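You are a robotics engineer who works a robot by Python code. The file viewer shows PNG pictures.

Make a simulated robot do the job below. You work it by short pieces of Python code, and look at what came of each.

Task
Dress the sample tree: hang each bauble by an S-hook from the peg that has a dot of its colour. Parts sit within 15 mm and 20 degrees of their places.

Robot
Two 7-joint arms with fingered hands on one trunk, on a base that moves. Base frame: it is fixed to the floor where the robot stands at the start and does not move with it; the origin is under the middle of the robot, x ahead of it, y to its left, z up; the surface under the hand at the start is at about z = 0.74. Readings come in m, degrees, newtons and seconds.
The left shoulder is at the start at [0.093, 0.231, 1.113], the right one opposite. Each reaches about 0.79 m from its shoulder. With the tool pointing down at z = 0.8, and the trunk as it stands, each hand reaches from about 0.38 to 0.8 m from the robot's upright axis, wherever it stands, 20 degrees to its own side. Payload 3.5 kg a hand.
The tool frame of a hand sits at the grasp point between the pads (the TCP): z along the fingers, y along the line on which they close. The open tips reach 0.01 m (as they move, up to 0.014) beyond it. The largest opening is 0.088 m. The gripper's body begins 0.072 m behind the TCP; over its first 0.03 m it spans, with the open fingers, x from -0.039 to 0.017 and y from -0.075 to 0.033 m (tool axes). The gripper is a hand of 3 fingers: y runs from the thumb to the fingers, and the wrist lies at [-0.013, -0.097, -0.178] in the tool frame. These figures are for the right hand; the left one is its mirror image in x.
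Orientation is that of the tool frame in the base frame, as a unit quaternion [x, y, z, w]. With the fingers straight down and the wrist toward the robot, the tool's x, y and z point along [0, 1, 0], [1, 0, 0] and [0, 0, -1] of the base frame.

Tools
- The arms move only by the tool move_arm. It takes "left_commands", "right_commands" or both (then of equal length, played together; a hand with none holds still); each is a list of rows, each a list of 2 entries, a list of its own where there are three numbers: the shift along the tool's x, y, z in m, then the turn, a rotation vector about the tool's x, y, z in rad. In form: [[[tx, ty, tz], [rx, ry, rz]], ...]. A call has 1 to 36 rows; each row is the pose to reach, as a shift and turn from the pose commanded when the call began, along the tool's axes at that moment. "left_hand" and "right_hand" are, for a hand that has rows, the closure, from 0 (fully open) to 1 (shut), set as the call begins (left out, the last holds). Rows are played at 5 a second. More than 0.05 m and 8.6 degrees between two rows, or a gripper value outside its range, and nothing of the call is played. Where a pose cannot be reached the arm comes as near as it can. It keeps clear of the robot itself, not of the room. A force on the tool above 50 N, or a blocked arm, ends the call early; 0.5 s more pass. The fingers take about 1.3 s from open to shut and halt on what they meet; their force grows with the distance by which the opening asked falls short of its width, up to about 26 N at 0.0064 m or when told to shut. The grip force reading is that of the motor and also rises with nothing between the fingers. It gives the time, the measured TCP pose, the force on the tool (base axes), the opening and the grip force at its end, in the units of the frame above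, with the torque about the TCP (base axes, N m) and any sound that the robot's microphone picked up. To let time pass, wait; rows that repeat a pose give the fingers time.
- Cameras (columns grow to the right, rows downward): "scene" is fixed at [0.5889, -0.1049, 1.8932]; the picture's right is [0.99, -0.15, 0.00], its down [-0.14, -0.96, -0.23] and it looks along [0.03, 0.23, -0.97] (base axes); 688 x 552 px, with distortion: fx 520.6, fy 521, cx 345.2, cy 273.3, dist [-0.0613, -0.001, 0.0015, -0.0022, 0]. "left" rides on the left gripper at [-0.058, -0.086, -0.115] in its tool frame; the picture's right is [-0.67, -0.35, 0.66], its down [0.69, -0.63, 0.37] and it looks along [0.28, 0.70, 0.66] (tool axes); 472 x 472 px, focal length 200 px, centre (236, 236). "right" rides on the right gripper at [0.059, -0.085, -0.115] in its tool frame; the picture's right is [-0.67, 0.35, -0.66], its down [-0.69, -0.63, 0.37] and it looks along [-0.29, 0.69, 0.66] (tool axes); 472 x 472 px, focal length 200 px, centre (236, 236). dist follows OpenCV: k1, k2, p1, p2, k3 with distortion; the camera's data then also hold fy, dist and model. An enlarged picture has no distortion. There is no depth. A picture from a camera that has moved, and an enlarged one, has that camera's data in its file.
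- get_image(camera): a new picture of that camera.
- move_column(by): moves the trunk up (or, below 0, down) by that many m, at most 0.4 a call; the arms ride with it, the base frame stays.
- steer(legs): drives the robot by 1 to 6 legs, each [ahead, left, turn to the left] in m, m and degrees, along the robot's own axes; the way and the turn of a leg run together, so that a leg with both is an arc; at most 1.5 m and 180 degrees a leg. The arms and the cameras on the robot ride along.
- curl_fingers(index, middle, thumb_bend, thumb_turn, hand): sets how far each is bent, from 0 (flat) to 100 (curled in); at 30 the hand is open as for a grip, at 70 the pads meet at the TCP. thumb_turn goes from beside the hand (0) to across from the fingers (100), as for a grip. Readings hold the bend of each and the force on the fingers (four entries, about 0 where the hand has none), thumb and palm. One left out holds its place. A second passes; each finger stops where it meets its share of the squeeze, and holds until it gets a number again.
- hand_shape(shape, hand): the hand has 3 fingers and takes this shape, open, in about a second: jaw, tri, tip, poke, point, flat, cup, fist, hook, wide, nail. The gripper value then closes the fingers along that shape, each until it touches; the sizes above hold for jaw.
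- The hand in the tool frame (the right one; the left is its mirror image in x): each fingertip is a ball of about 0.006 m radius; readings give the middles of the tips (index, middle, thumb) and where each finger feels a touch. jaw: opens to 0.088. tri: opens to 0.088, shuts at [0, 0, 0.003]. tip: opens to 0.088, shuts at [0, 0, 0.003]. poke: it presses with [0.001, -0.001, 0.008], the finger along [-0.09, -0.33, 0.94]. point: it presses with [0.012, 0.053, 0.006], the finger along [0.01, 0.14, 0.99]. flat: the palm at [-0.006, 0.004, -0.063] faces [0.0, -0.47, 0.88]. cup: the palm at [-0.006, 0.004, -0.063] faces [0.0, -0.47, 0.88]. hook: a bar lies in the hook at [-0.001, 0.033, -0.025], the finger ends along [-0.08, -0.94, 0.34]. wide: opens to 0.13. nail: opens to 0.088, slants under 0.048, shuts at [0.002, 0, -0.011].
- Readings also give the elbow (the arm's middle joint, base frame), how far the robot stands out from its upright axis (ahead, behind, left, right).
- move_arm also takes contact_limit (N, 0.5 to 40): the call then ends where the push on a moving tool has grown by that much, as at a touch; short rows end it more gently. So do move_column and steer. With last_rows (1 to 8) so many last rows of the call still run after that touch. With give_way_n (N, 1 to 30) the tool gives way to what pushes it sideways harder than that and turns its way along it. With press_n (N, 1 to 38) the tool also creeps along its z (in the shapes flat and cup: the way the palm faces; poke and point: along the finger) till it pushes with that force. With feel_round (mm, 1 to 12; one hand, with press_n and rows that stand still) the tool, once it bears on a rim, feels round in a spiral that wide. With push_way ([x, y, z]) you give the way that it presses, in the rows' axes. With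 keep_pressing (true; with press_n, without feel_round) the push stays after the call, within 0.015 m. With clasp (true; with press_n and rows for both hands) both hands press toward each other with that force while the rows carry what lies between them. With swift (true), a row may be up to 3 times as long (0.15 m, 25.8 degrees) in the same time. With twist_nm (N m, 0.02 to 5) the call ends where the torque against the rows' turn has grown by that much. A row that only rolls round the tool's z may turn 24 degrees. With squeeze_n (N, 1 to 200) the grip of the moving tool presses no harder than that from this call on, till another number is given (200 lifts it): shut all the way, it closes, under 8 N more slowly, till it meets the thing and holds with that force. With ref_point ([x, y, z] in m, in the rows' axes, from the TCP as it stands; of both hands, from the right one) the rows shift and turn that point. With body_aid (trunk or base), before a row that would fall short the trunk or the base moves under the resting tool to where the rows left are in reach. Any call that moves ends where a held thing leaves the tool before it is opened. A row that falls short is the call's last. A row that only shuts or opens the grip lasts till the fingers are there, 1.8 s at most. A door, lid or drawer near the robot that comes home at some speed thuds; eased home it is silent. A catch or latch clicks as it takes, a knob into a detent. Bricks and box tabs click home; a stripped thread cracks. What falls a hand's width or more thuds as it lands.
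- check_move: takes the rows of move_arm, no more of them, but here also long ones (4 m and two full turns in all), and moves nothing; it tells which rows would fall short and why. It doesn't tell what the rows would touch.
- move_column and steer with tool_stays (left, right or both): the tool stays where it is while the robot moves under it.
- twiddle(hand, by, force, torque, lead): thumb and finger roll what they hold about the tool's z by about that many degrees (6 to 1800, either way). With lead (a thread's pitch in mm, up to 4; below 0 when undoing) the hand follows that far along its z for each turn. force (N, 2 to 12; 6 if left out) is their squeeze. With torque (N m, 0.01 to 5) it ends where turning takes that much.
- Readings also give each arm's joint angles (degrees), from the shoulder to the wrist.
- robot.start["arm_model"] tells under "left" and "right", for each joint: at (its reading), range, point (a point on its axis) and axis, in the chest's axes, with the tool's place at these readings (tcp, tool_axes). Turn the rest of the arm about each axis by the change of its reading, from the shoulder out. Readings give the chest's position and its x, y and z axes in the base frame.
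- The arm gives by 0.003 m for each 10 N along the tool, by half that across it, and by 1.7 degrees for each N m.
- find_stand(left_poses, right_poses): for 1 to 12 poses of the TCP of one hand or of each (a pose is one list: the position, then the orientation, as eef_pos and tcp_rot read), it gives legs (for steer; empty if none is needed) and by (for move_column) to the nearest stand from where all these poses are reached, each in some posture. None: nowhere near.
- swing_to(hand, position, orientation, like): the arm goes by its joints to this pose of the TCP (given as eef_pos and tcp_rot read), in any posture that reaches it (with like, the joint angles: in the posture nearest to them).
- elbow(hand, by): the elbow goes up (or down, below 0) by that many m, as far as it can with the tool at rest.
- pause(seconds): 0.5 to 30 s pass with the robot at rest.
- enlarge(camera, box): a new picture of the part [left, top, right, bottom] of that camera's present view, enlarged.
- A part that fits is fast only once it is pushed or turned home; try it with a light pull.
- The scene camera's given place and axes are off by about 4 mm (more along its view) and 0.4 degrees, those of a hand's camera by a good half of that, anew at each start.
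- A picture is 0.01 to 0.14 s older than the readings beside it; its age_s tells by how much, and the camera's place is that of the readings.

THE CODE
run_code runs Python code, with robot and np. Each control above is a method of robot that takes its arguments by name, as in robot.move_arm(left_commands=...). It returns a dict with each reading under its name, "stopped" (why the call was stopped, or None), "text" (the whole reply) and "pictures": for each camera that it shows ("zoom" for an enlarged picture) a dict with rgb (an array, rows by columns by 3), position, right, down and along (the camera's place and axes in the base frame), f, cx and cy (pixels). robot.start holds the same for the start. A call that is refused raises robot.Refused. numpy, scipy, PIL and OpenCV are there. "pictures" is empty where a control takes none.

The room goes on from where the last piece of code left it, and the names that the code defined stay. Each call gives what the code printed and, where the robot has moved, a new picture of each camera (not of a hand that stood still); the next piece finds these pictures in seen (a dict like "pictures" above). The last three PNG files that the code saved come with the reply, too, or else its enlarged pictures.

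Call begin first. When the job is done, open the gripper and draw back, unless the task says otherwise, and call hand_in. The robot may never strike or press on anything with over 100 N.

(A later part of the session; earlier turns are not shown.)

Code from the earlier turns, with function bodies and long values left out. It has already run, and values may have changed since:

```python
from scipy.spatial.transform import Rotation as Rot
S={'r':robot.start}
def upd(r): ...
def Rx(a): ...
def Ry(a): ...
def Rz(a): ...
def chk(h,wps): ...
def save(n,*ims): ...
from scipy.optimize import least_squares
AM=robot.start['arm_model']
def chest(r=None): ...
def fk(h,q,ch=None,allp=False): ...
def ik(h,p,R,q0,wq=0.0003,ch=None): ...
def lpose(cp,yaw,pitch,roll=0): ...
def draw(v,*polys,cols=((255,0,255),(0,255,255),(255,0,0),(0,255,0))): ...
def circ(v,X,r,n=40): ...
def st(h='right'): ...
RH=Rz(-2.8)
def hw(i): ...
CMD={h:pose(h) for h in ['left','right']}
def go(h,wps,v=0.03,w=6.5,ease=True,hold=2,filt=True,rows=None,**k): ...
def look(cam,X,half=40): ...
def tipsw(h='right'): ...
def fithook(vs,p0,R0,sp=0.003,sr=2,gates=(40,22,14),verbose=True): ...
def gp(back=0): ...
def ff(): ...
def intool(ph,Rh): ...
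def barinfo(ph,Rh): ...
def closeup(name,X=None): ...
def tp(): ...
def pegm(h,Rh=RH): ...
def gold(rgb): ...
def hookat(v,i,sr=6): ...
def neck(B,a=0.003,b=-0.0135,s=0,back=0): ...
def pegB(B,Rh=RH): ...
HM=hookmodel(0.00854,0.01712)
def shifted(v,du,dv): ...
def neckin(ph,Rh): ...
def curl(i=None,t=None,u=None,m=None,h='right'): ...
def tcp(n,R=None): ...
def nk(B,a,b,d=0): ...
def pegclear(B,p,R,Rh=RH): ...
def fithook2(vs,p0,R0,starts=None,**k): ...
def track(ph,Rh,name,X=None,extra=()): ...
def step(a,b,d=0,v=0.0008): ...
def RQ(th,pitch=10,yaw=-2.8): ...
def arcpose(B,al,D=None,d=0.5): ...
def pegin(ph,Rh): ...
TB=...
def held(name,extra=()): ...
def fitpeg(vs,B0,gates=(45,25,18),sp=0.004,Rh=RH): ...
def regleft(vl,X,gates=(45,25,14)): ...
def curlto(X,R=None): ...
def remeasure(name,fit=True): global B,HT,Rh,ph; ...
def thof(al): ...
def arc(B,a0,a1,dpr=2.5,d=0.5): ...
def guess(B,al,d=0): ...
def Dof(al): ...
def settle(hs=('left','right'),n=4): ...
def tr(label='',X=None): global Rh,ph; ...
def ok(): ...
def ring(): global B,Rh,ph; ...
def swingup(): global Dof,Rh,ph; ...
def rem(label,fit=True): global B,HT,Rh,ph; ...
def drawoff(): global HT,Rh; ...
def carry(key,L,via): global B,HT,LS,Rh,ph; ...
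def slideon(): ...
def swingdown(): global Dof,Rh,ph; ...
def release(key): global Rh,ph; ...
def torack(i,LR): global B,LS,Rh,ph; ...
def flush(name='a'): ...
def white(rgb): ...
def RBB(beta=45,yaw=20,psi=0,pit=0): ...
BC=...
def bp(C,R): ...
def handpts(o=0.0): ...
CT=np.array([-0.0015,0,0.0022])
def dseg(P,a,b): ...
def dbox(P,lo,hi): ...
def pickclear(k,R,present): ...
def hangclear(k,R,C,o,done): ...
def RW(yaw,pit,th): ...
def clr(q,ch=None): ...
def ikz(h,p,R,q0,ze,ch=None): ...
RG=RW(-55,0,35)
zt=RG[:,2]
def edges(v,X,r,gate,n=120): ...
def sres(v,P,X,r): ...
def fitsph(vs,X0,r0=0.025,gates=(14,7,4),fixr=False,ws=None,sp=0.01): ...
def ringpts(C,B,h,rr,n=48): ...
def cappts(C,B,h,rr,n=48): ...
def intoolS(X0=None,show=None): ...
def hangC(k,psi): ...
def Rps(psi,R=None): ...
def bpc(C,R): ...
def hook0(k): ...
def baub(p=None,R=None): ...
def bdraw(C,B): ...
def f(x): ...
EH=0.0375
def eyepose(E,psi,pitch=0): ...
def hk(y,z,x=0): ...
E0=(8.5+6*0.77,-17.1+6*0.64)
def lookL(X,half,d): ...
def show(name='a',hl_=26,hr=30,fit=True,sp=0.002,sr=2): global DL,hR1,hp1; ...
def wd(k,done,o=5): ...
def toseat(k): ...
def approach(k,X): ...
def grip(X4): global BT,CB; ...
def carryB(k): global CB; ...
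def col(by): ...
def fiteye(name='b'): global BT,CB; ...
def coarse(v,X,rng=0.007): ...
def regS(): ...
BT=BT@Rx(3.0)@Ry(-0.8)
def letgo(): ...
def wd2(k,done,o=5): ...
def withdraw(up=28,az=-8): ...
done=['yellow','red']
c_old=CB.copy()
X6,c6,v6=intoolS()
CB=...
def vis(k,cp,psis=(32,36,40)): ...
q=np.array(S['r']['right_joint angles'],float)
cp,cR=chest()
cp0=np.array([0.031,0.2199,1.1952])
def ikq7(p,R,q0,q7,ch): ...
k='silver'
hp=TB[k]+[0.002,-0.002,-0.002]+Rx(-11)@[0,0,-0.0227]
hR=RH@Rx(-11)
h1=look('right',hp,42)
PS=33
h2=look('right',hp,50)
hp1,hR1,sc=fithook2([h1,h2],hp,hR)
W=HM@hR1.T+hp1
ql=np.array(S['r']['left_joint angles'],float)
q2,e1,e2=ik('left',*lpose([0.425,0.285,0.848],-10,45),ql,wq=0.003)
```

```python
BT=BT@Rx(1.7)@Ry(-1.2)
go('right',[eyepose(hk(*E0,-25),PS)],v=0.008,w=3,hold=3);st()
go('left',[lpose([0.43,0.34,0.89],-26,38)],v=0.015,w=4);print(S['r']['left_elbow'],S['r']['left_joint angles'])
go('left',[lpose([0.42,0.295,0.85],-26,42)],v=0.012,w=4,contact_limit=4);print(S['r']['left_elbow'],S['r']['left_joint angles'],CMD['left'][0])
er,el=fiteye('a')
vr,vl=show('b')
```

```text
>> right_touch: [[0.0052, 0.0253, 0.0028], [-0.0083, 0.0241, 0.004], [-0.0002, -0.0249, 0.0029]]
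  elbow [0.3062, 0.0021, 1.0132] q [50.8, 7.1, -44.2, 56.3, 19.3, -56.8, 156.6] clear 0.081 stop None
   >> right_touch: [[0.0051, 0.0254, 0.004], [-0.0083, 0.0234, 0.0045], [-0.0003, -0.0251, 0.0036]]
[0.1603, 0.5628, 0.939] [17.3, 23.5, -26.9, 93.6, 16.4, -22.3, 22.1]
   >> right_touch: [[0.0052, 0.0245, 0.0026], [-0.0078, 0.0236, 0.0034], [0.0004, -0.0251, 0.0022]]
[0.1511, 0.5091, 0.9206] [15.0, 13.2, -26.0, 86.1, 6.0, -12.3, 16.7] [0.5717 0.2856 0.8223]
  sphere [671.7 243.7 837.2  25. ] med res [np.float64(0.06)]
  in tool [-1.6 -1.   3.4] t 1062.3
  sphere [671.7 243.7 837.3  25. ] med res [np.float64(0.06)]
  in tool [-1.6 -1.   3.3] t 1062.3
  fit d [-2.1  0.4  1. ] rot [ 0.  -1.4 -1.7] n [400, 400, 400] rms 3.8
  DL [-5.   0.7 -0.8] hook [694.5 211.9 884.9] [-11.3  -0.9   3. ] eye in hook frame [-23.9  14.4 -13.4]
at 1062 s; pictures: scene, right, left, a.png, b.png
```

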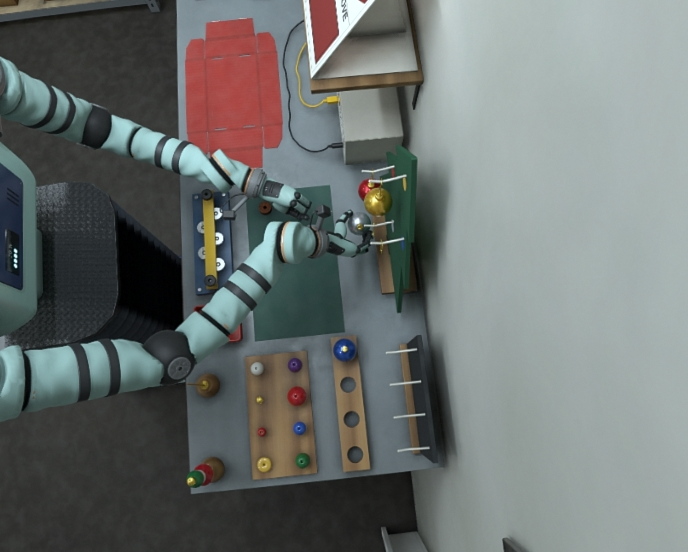

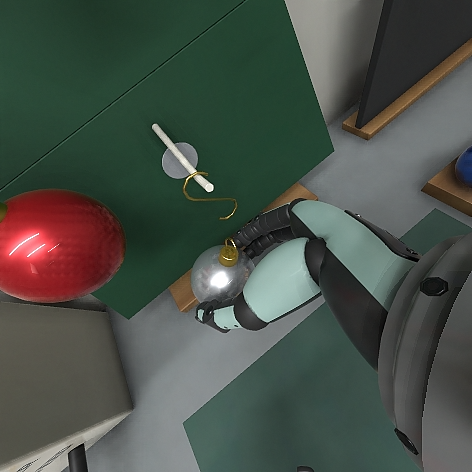

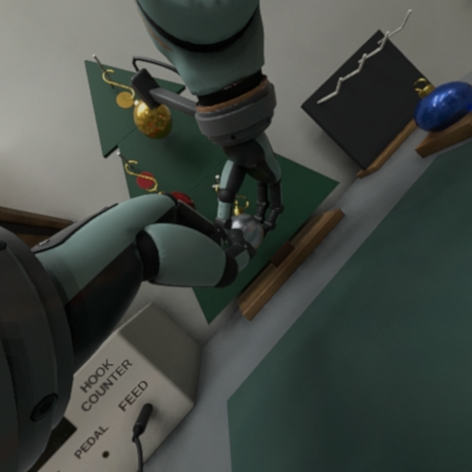

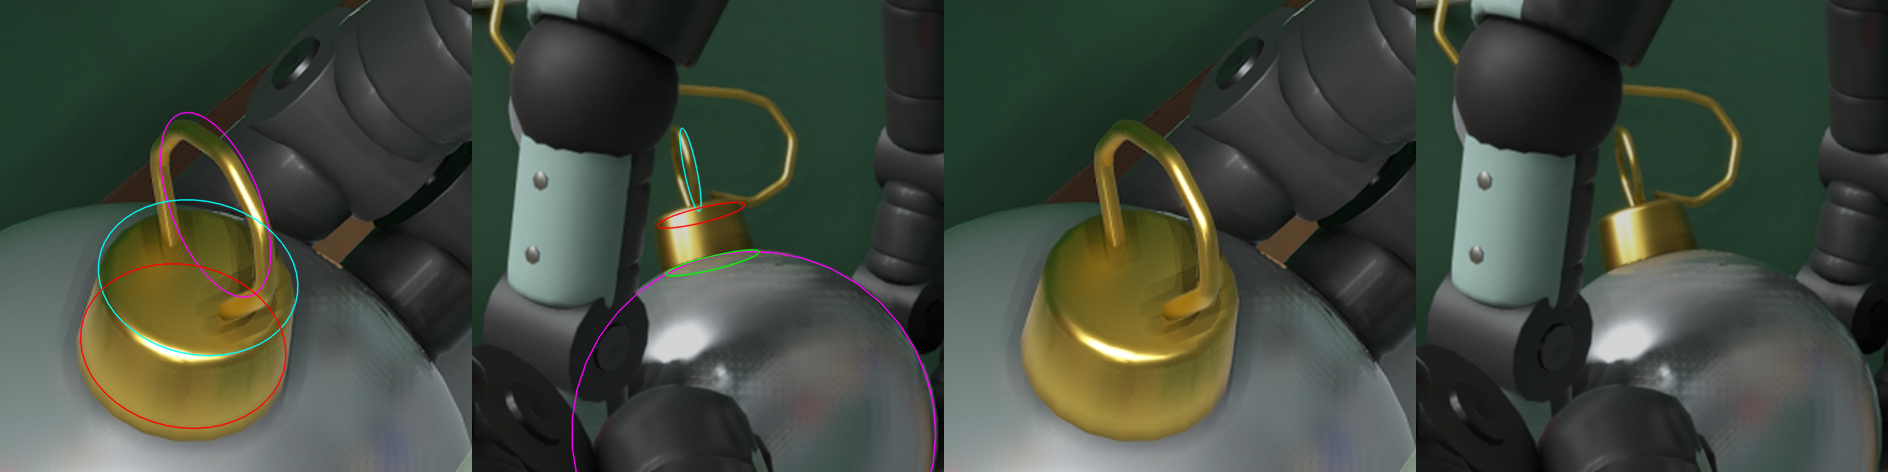

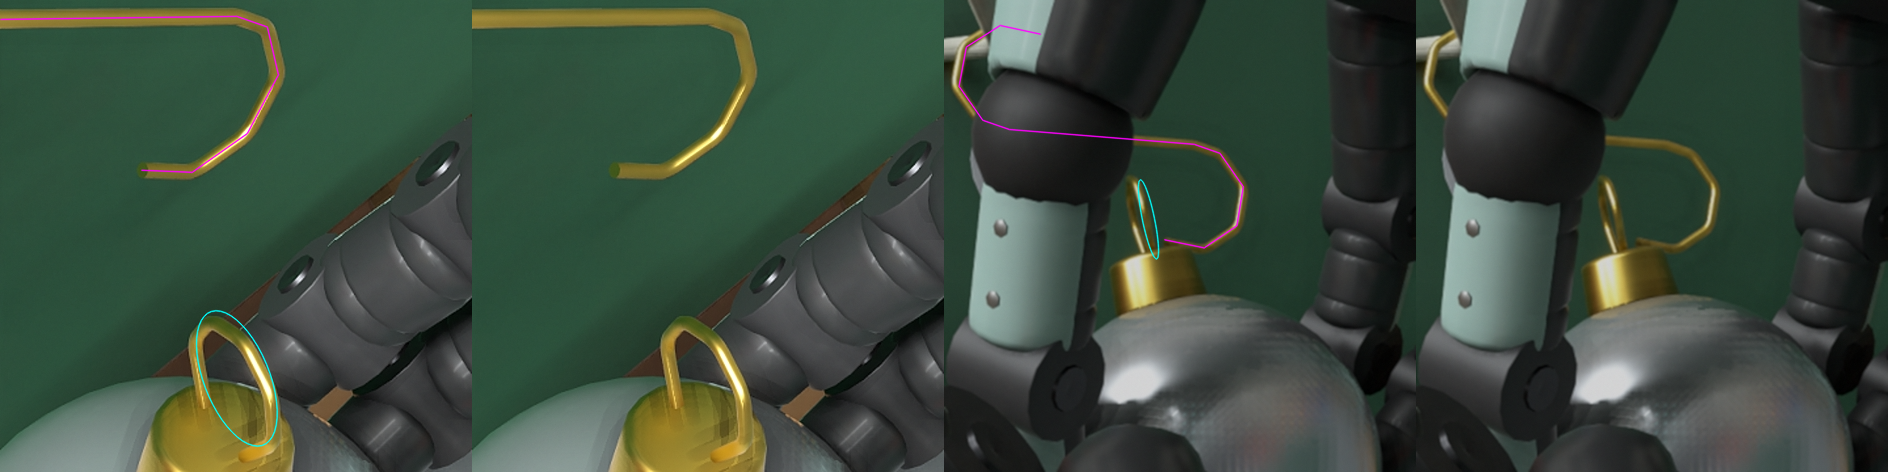

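```python
BT=BT@Rx(-0.9)@Ry(-0.7);PS=35
go('right',[eyepose(hk(*E0,-8),PS)],v=0.004,w=3,hold=3)
vr,vl=show('a')
go('right',[eyepose(hk(*E0,0),PS)],v=0.003,w=3,hold=3);ff()
vr,vl=show('b')
```

```text
>> right_touch: [[0.0047, 0.0249, 0.0035], [-0.0076, 0.0246, 0.0033], [-0.0002, -0.0251, 0.0034]]
  sphere [687.7 244.3 838.7  25. ] med res [np.float64(0.05)]
  in tool [-1.6 -1.   3.4] t 1064.4
  fit d [ 1.  -0.5 -0.6] rot [-0.1  1.   1.4] n [400, 400, 400] rms 3.7
  DL [ 1.4 -1.7 -1. ] hook [695.6 211.4 884.3] [-11.4  -0.    4.5] eye in hook frame [ -8.5  14.3 -12.3]
   >> right_touch: [[0.0051, 0.025, 0.0025], [-0.0083, 0.0237, 0.0037], [0.0001, -0.0244, 0.0031]]
  F [-0.7, -0.3, 0.6] ff [1.6, 1.0, 0.0, 0.1, 2.6, 0.1] open 0.0454 grip 2.9 tips [[0.0055, 0.0295, 0.003], [-0.0094, 0.0282, 0.0038], [0.0008, -0.0296, 0.0031]]
  sphere [696.7 243.1 837.7  25. ] med res [np.float64(0.1)]
  in tool [-1.6 -0.8  3.7] t 1066.1
  fit d [-1.   0.2 -0.1] rot [-0.  -0.2 -0.2] n [400, 400, 400] rms 3.7
  DL [ 0.8 -1.7 -1.1] hook [694.5 211.6 884.2] [-11.4  -0.2   4.3] eye in hook frame [  1.2  12.7 -13.2]
at 1066 s; pictures: scene, right, a.png, b.png
```

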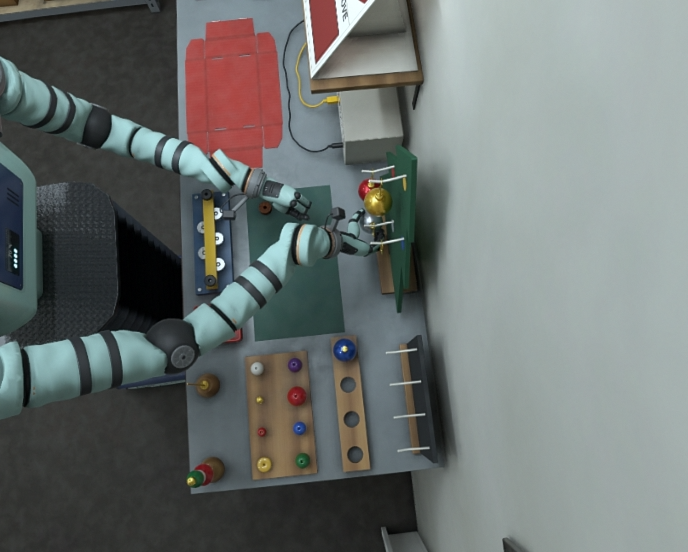

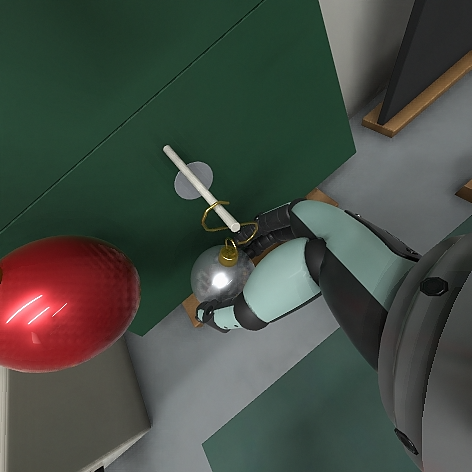

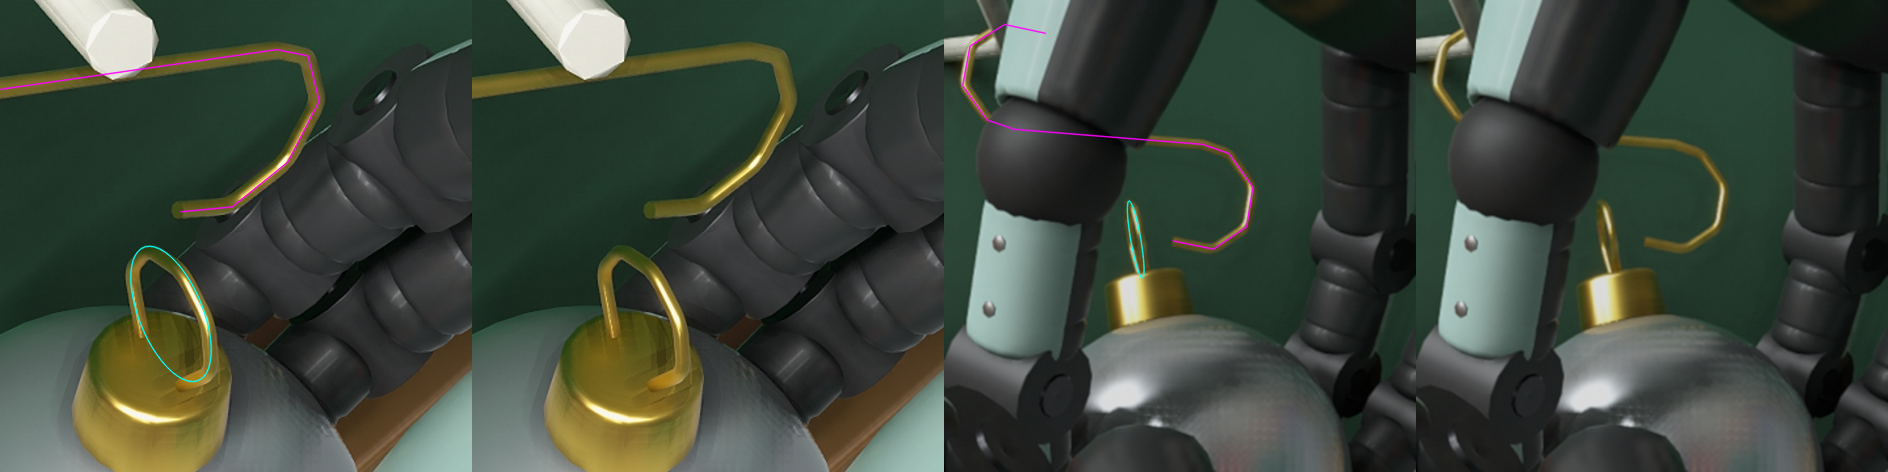

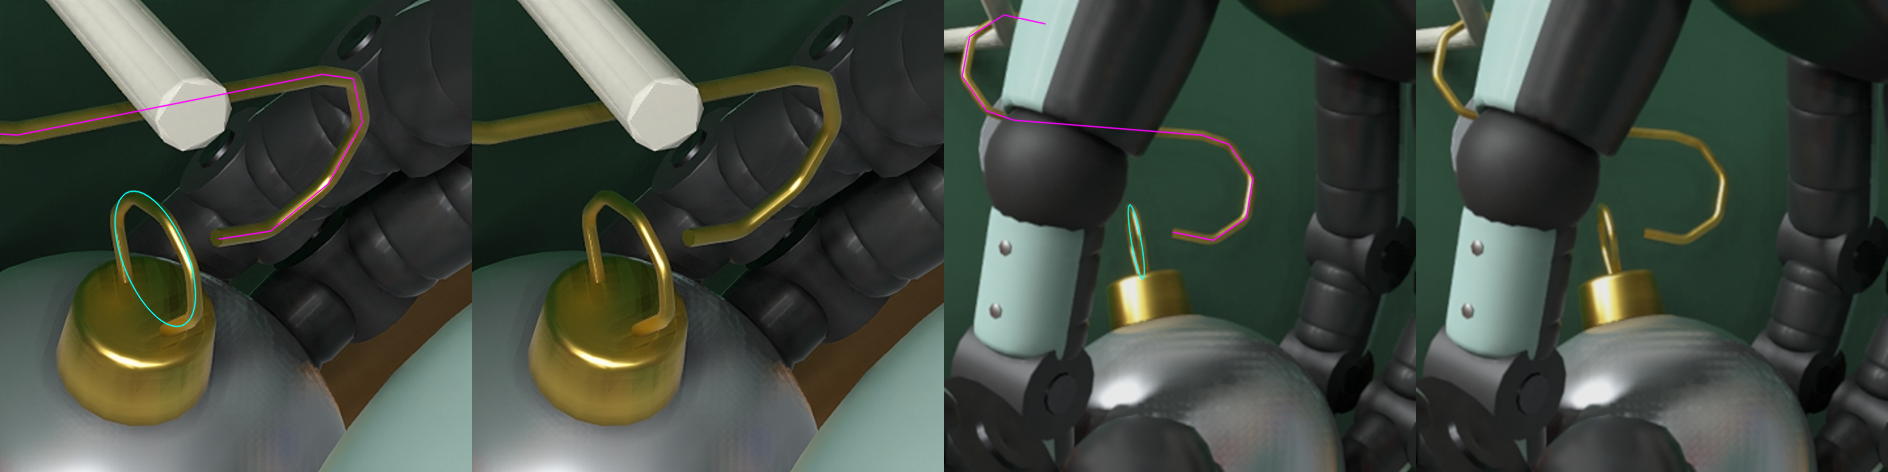

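```python
go('right',[eyepose(hk(9.1,-17.9,0.3),PS),eyepose(hk(7.7,-21.6,0.3),PS-4)],v=0.002,w=2,hold=3,ease=False);ff()
vr,vl=show('a')
```

```text
>> right_touch: [[0.0052, 0.0252, 0.0033], [-0.0084, 0.0236, 0.0044], [-0.0002, -0.0247, 0.0036]]
  F [0.0, -0.4, 0.2] ff [1.8, 1.0, 0.0, 0.0, 2.5, 0.1] open 0.0454 grip 3.0 tips [[0.0055, 0.0295, 0.003], [-0.0094, 0.0282, 0.0038], [0.0008, -0.0296, 0.0031]]
  sphere [695.8 234.1 829.2  25. ] med res [np.float64(0.11)]
  in tool [-1.6 -0.9  3.6] t 1068.4
  fit d [0.4 0.4 0.4] rot [ 0.4 -0.3 -0.8] n [400, 400, 400] rms 4.3
  DL [-1.4 -0.2 -0.8] hook [695.  212.  884.6] [-11.   -0.4   3.5] eye in hook frame [ -0.2   7.1 -22.1]
at 1068 s; pictures: scene, right, a.png
```

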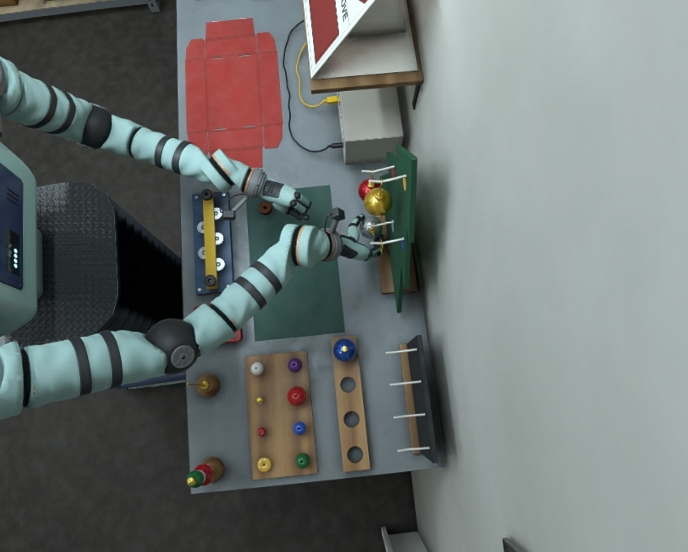

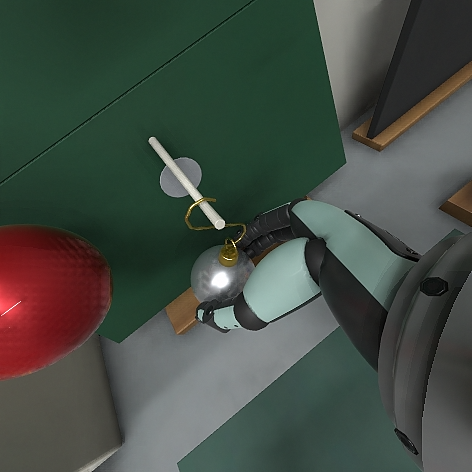

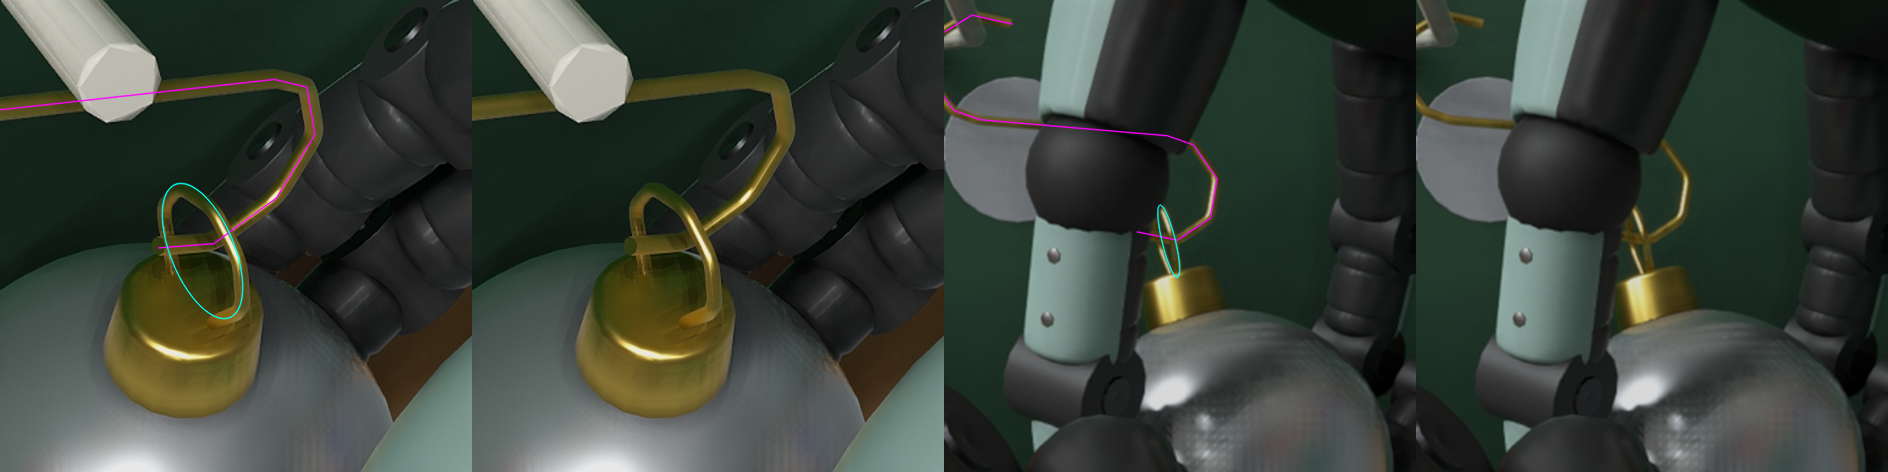

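```python
go('right',[eyepose(hk(5.8,-24.7),21),eyepose(hk(3.0,-26.8),9),eyepose(hk(0,-28.8),0)],v=0.003,w=2.5,hold=2,ease=False,contact_limit=3);ff();st()
vr,vl=show('b',fit=False)
E1=hk(0,-29.6);E2=E1+RH@[0,0.005,-0.0005]
go('right',[eyepose(E1,0),eyepose(E2,0)],v=0.001,hold=3,ease=False,contact_limit=3);ff()
vr,vl=show('a',fit=False)
```

```text
>> right_touch: [[0.0056, 0.0236, 0.0041], [-0.0078, 0.0237, 0.0042], [0.0, -0.0251, 0.0029]]
  F [-0.4, 0.2, -0.2] ff [1.7, 1.0, 0.0, 0.0, 2.5, 0.0] open 0.0454 grip 2.9 tips [[0.0055, 0.0295, 0.003], [-0.0094, 0.0282, 0.0038], [0.0008, -0.0296, 0.0031]]
  elbow [0.3286, 0.0725, 1.0688] q [65.1, -3.0, -53.0, 27.1, 16.7, -65.5, 150.5] clear 0.161 stop None
  sphere [695.  206.7 818.8  25. ] med res [np.float64(0.06)]
  in tool [-1.6 -1.1  3.3] t 1072.0
  DL [ 0.4 -1.6 -0.2] hook [695.  212.  884.6] [-11.   -0.4   3.5] eye in hook frame [  0.1   0.1 -28.8]
   >> right_touch: [[0.0042, 0.0247, 0.0037], [-0.0078, 0.0243, 0.0043], [-0.0003, -0.025, 0.0024]]
  F [-0.6, -1.2, 0.0] ff [1.7, 1.0, 0.0, 0.0, 2.6, 0.0] open 0.0454 grip 3.1 tips [[0.0055, 0.0295, 0.003], [-0.0094, 0.0282, 0.0038], [0.0008, -0.0296, 0.0031]]
  sphere [695.4 211.5 817.2  25. ] med res [np.float64(0.05)]
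  in tool [-1.7 -1.1  3.5] t 1074.2
  DL [ 1.  -1.7  0.1] hook [695.  212.  884.6] [-11.   -0.4   3.5] eye in hook frame [  0.4   5.  -29.4]
at 1074 s; pictures: scene, right, b.png, a.png
```

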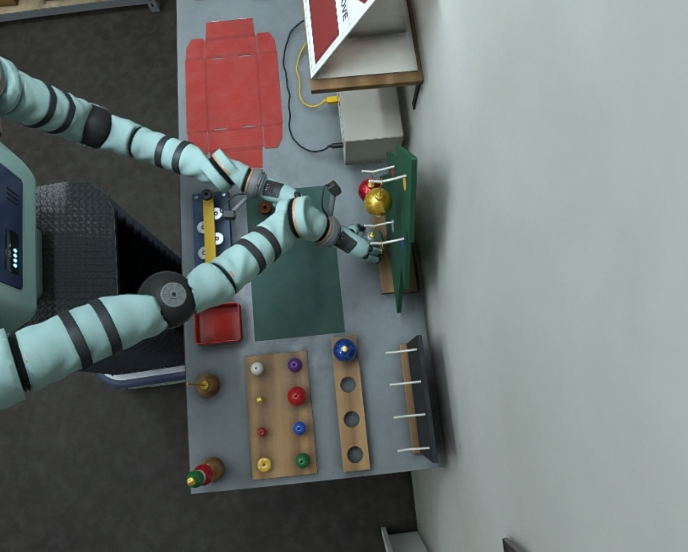

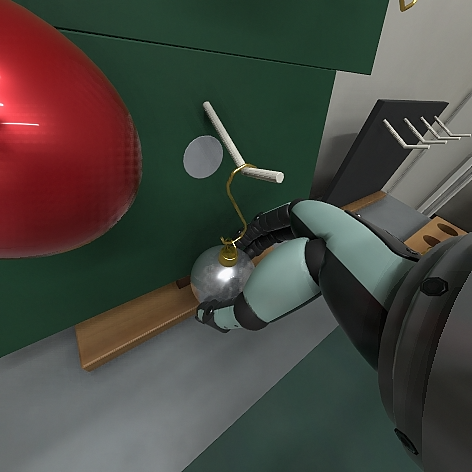

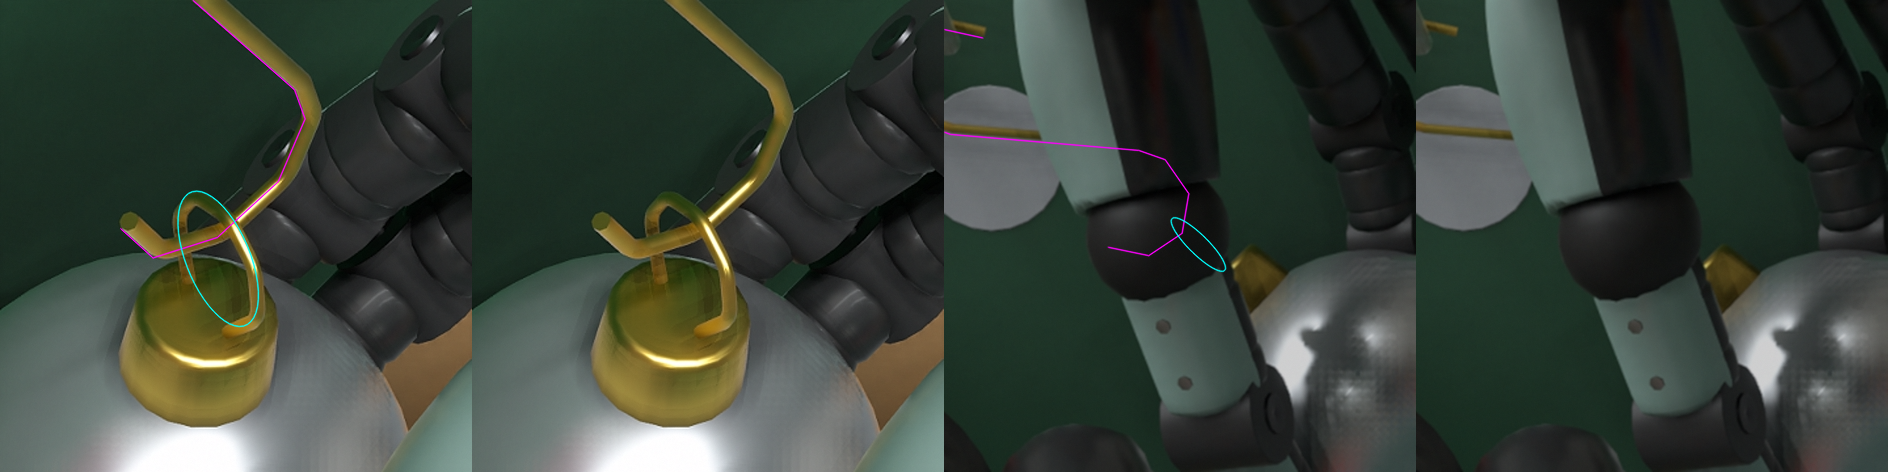

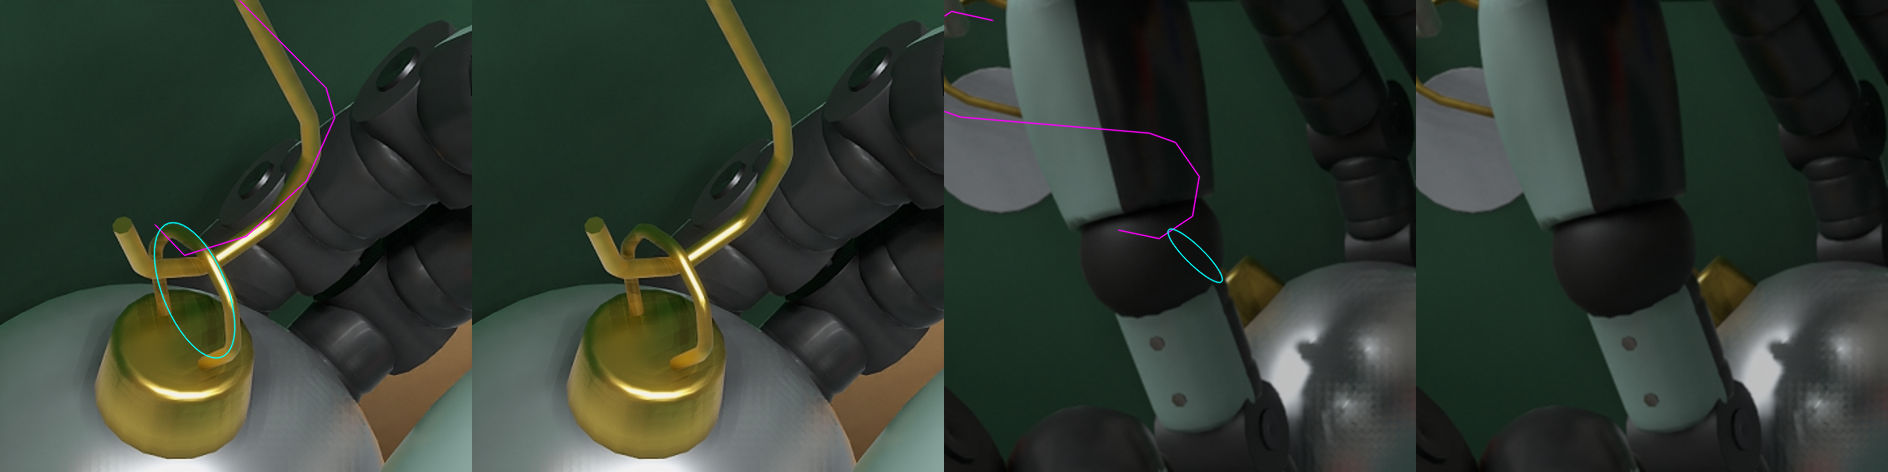

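```python
letgo();wd2('silver',done)
```

```text
F [0.7, -0.1, -1.2] ff [0.0, 0.0, 0.1, 0.0, 0.0, 0.0] open 0.0597 grip 0.0 tips [[0.0047, 0.0338, 0.003], [-0.0098, 0.035, 0.0046], [-0.0002, -0.035, 0.003]]
  F [-0.7, -1.3, -0.4] ff [0.0, 0.0, 0.1, 0.0, 0.0, 0.0] open 0.0597 grip 0.1 tips [[0.0047, 0.0338, 0.003], [-0.0098, 0.035, 0.0046], [-0.0002, -0.035, 0.003]]
0 -15 {'board': 4, 'table': 49, 'peg': 19, 'bb': 24, 'own': 4}
0 0 {'board': 4, 'table': 67, 'peg': 19, 'bb': 24, 'own': 4}
0 15 {'board': 4, 'table': 67, 'peg': 19, 'bb': 24, 'own': 4}
0 30 {'board': 4, 'table': 67, 'peg': 19, 'bb': 24, 'own': 4}
-15 -15 {'board': 4, 'table': 49, 'peg': 19, 'bb': 24, 'own': 4}
-15 0 {'board': 4, 'table': 67, 'peg': 19, 'bb': 24, 'own': 4}
-15 15 {'board': 4, 'table': 67, 'peg': 19, 'bb': 24, 'own': 4}
-15 30 {'board': 4, 'table': 67, 'peg': 19, 'bb': 24, 'own': 4}
at 1078 s; pictures: scene, right, a.png
```

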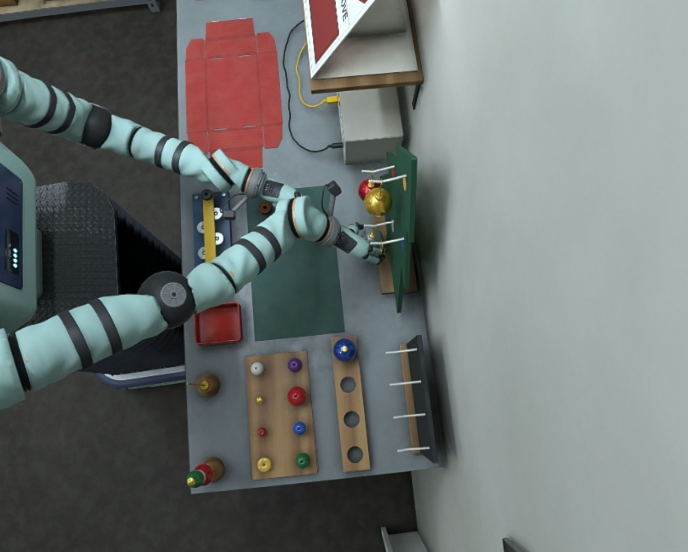

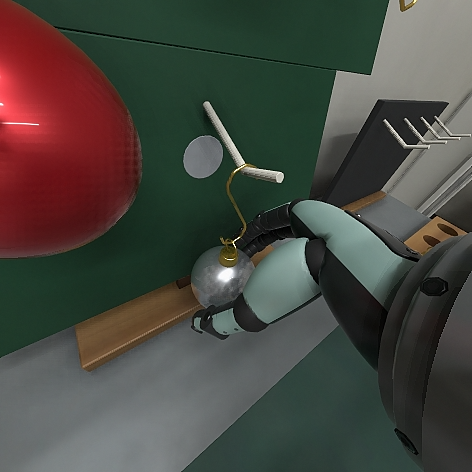

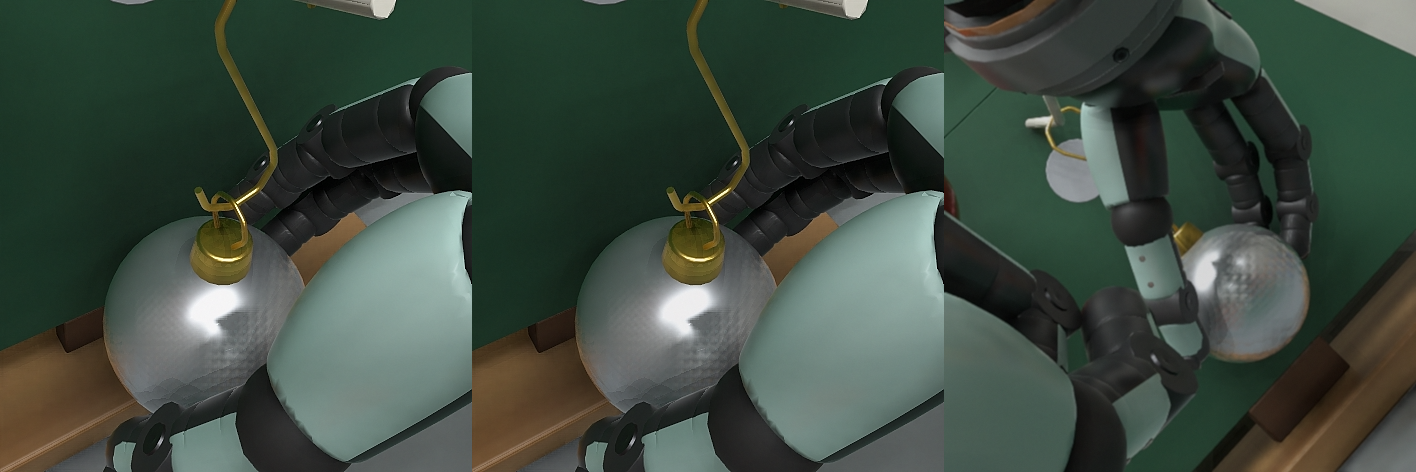

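```python
p,R=CMD['right'];h=Rz(-8)@(-R[:,2]*[1,1,0]);h/=np.linalg.norm(h);d=h*np.cos(np.radians(28))+np.array([0,0,1])*np.sin(np.radians(28))
go('right',[(p+d*0.05,R)],v=0.006,hold=0);st()
go('right',[(p+d*0.05+[-0.045,0,0.05],R)],v=0.012);st()
done=['yellow','red','silver']
vy=look('left',TB['silver']-[0,0,0.045],50);vy2=look('right',TB['silver']-[0,0,0.055],70)
go('left',[lpose([0.42,0.37,0.89],-26,34)],v=0.015,w=4);print(S['r']['left_elbow'],S['r']['left_joint angles'])
col(0.075)
k='blue'
toseat(k)
if S['r']['right_joint angles'][6]<148: upd(robot.elbow(hand='right',by=0.03));st()
v2=look('right',BC[k]+[0,0,0.008],60)
X,_=fitsph([v2],BC[k],fixr=True)
save('a',vy['rgb'],vy2['rgb'],draw(v2,circ(v2,X,0.025),*bdraw(X,RH)))
```

```text
elbow [0.3393, -0.01, 1.0605] q [62.1, 12.8, -67.7, 60.1, 34.7, -86.8, 165.7] clear 0.128 stop None
  elbow [0.3044, -0.0288, 1.0131] q [49.9, 12.6, -49.7, 81.9, 29.9, -108.1, 161.2] clear 0.073 stop None
[0.1586, 0.5969, 0.9535] [16.8, 30.3, -28.3, 96.0, 22.0, -24.6, 23.7]
None [0.0098, 0.2215, 1.2852] [-0.362, 0.093]
left [0.5687 0.3625 0.9167]
right [0.6102 0.192  0.9698]
  elbow [0.2977, -0.0249, 1.0977] q [49.7, 11.7, -51.0, 76.8, 29.8, -103.7, 159.9] clear 0.161 stop None
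  elbow [0.2245, -0.145, 1.0708] q [31.1, 31.4, -34.5, 106.1, 33.4, -106.2, 146.4] clear 0.145 stop None
  elbow [0.193, -0.168, 1.0627] q [24.7, 35.6, -46.0, 83.7, 11.4, -69.0, 147.7] clear 0.077 stop None
  elbow [0.2179, -0.1845, 1.0956] q [32.6, 41.5, -60.4, 84.2, 16.3, -70.4, 160.3] clear 0.087 stop None
  sphere [603.   -9.4 772.7  25. ] med res [np.float64(0.08)]
at 1094 s; pictures: scene, right, left, a.png
```

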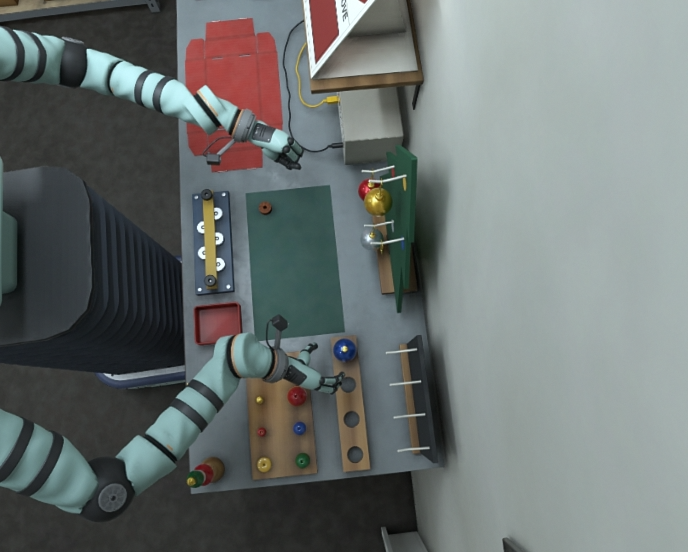

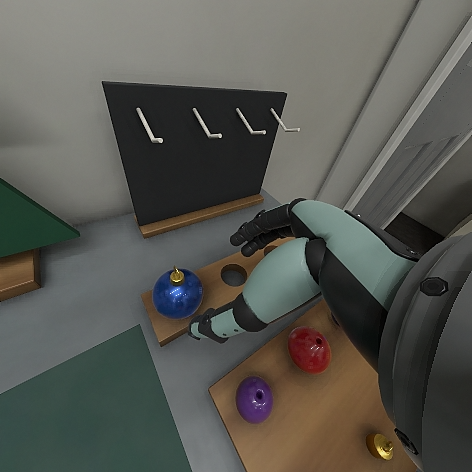

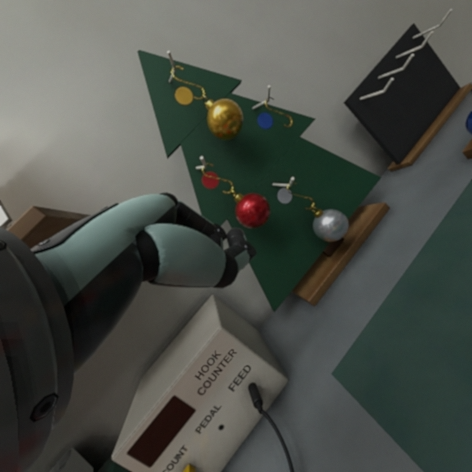

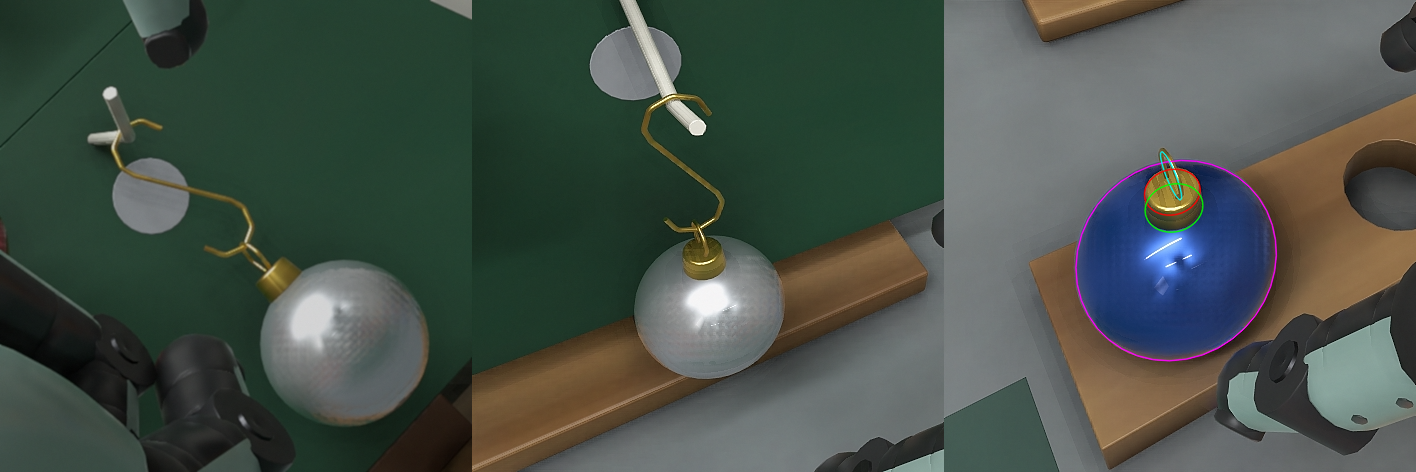

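```python
X4=approach('blue',X)
```

```text
elbow [0.2192, -0.1332, 1.0658] q [31.2, 30.0, -53.2, 67.4, 7.1, -60.4, 152.2] clear 0.064 stop None
  sphere [602.5 -10.  772.7  25. ] med res [np.float64(0.12)]
  elbow [0.2367, -0.1053, 1.062] q [34.1, 24.6, -54.5, 55.9, 2.9, -54.1, 153.1] clear 0.059 stop None
  F [0.4, 0.0, -0.8] ff [0.0, 0.0, 0.0, 0.0, 0.1, 0.0] open 0.0679 grip 0.1 tips [[0.005, 0.0383, 0.003], [-0.0093, 0.0388, 0.0037], [-0.0006, -0.04, 0.003]]
  sphere [602.3 -10.7 773.3  25. ] med res [np.float64(0.11)]
  in tool [-2.   0.4  1.5]
at 1100 s; pictures: scene, right, a.png
```

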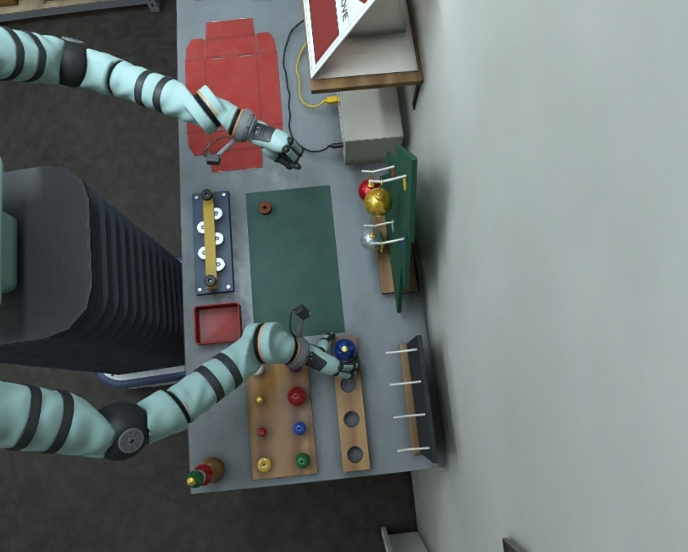

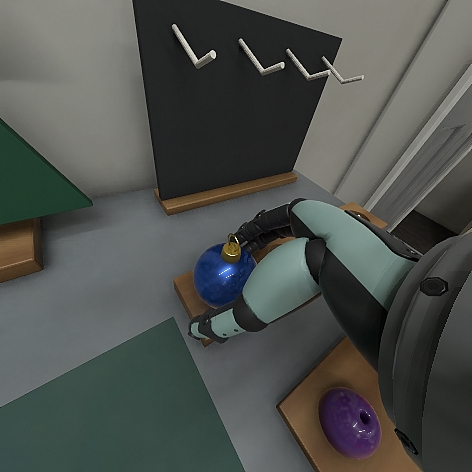

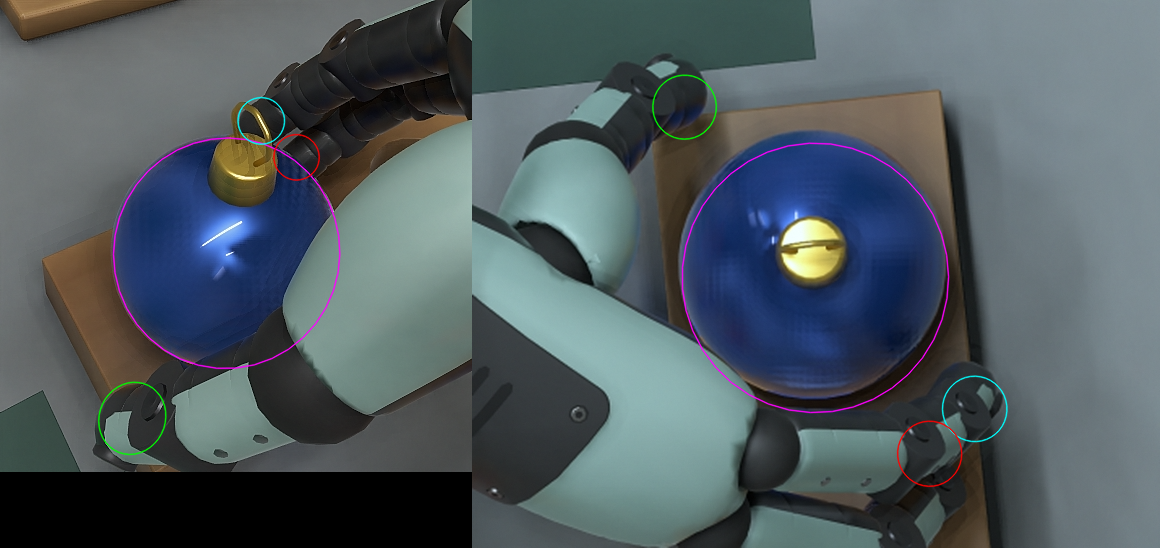

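```python
grip(X4-0.0006*zt)
c_old=CB.copy()
upd(robot.pause(seconds=5));ff()
X6,c6,v6=intoolS()
```

```text
>> right_touch: [[0.0046, 0.0245, 0.0023], [-0.0083, 0.023, 0.0032], [-0.0008, -0.026, 0.0034]]
  F [-0.2, -0.8, -0.1] ff [1.4, 1.2, 0.1, 0.0, 2.1, 0.0] open 0.0471 grip 3.2 tips [[0.0055, 0.0283, 0.0042], [-0.0099, 0.0277, 0.0033], [0.0001, -0.0308, 0.0025]]
  sphere [600.8  -9.5 774.5  25. ] med res [np.float64(0.11)]
  in tool [-1.3 -2.   1. ] t 1103.6
   >> right_touch: [[0.0047, 0.0234, 0.0035], [-0.0081, 0.0219, 0.003], [-0.0001, -0.0264, 0.0033]]
  F [0.4, 0.2, -0.4] ff [1.4, 1.0, 0.1, 0.1, 2.5, 0.0] open 0.0471 grip 3.3 tips [[0.0055, 0.0283, 0.0042], [-0.0103, 0.0275, 0.0028], [0.0001, -0.0308, 0.0025]]
  sphere [601.4  -9.8 777.5  25. ] med res [np.float64(0.16)]
  in tool [-1.6 -1.5  2.1] t 1107.9
  F [0.2, -0.5, 0.1] ff [1.4, 1.1, 0.0, 0.0, 2.3, 0.0] open 0.0471 grip 3.2 tips [[0.0055, 0.0283, 0.0042], [-0.0103, 0.0275, 0.0028], [0.0001, -0.0308, 0.0025]]
  sphere [601.1  -9.6 777.9  25. ] med res [np.float64(0.14)]
  in tool [-1.4 -1.8  1.6] t 1112.9
at 1113 s; pictures: scene, right, a.png
```

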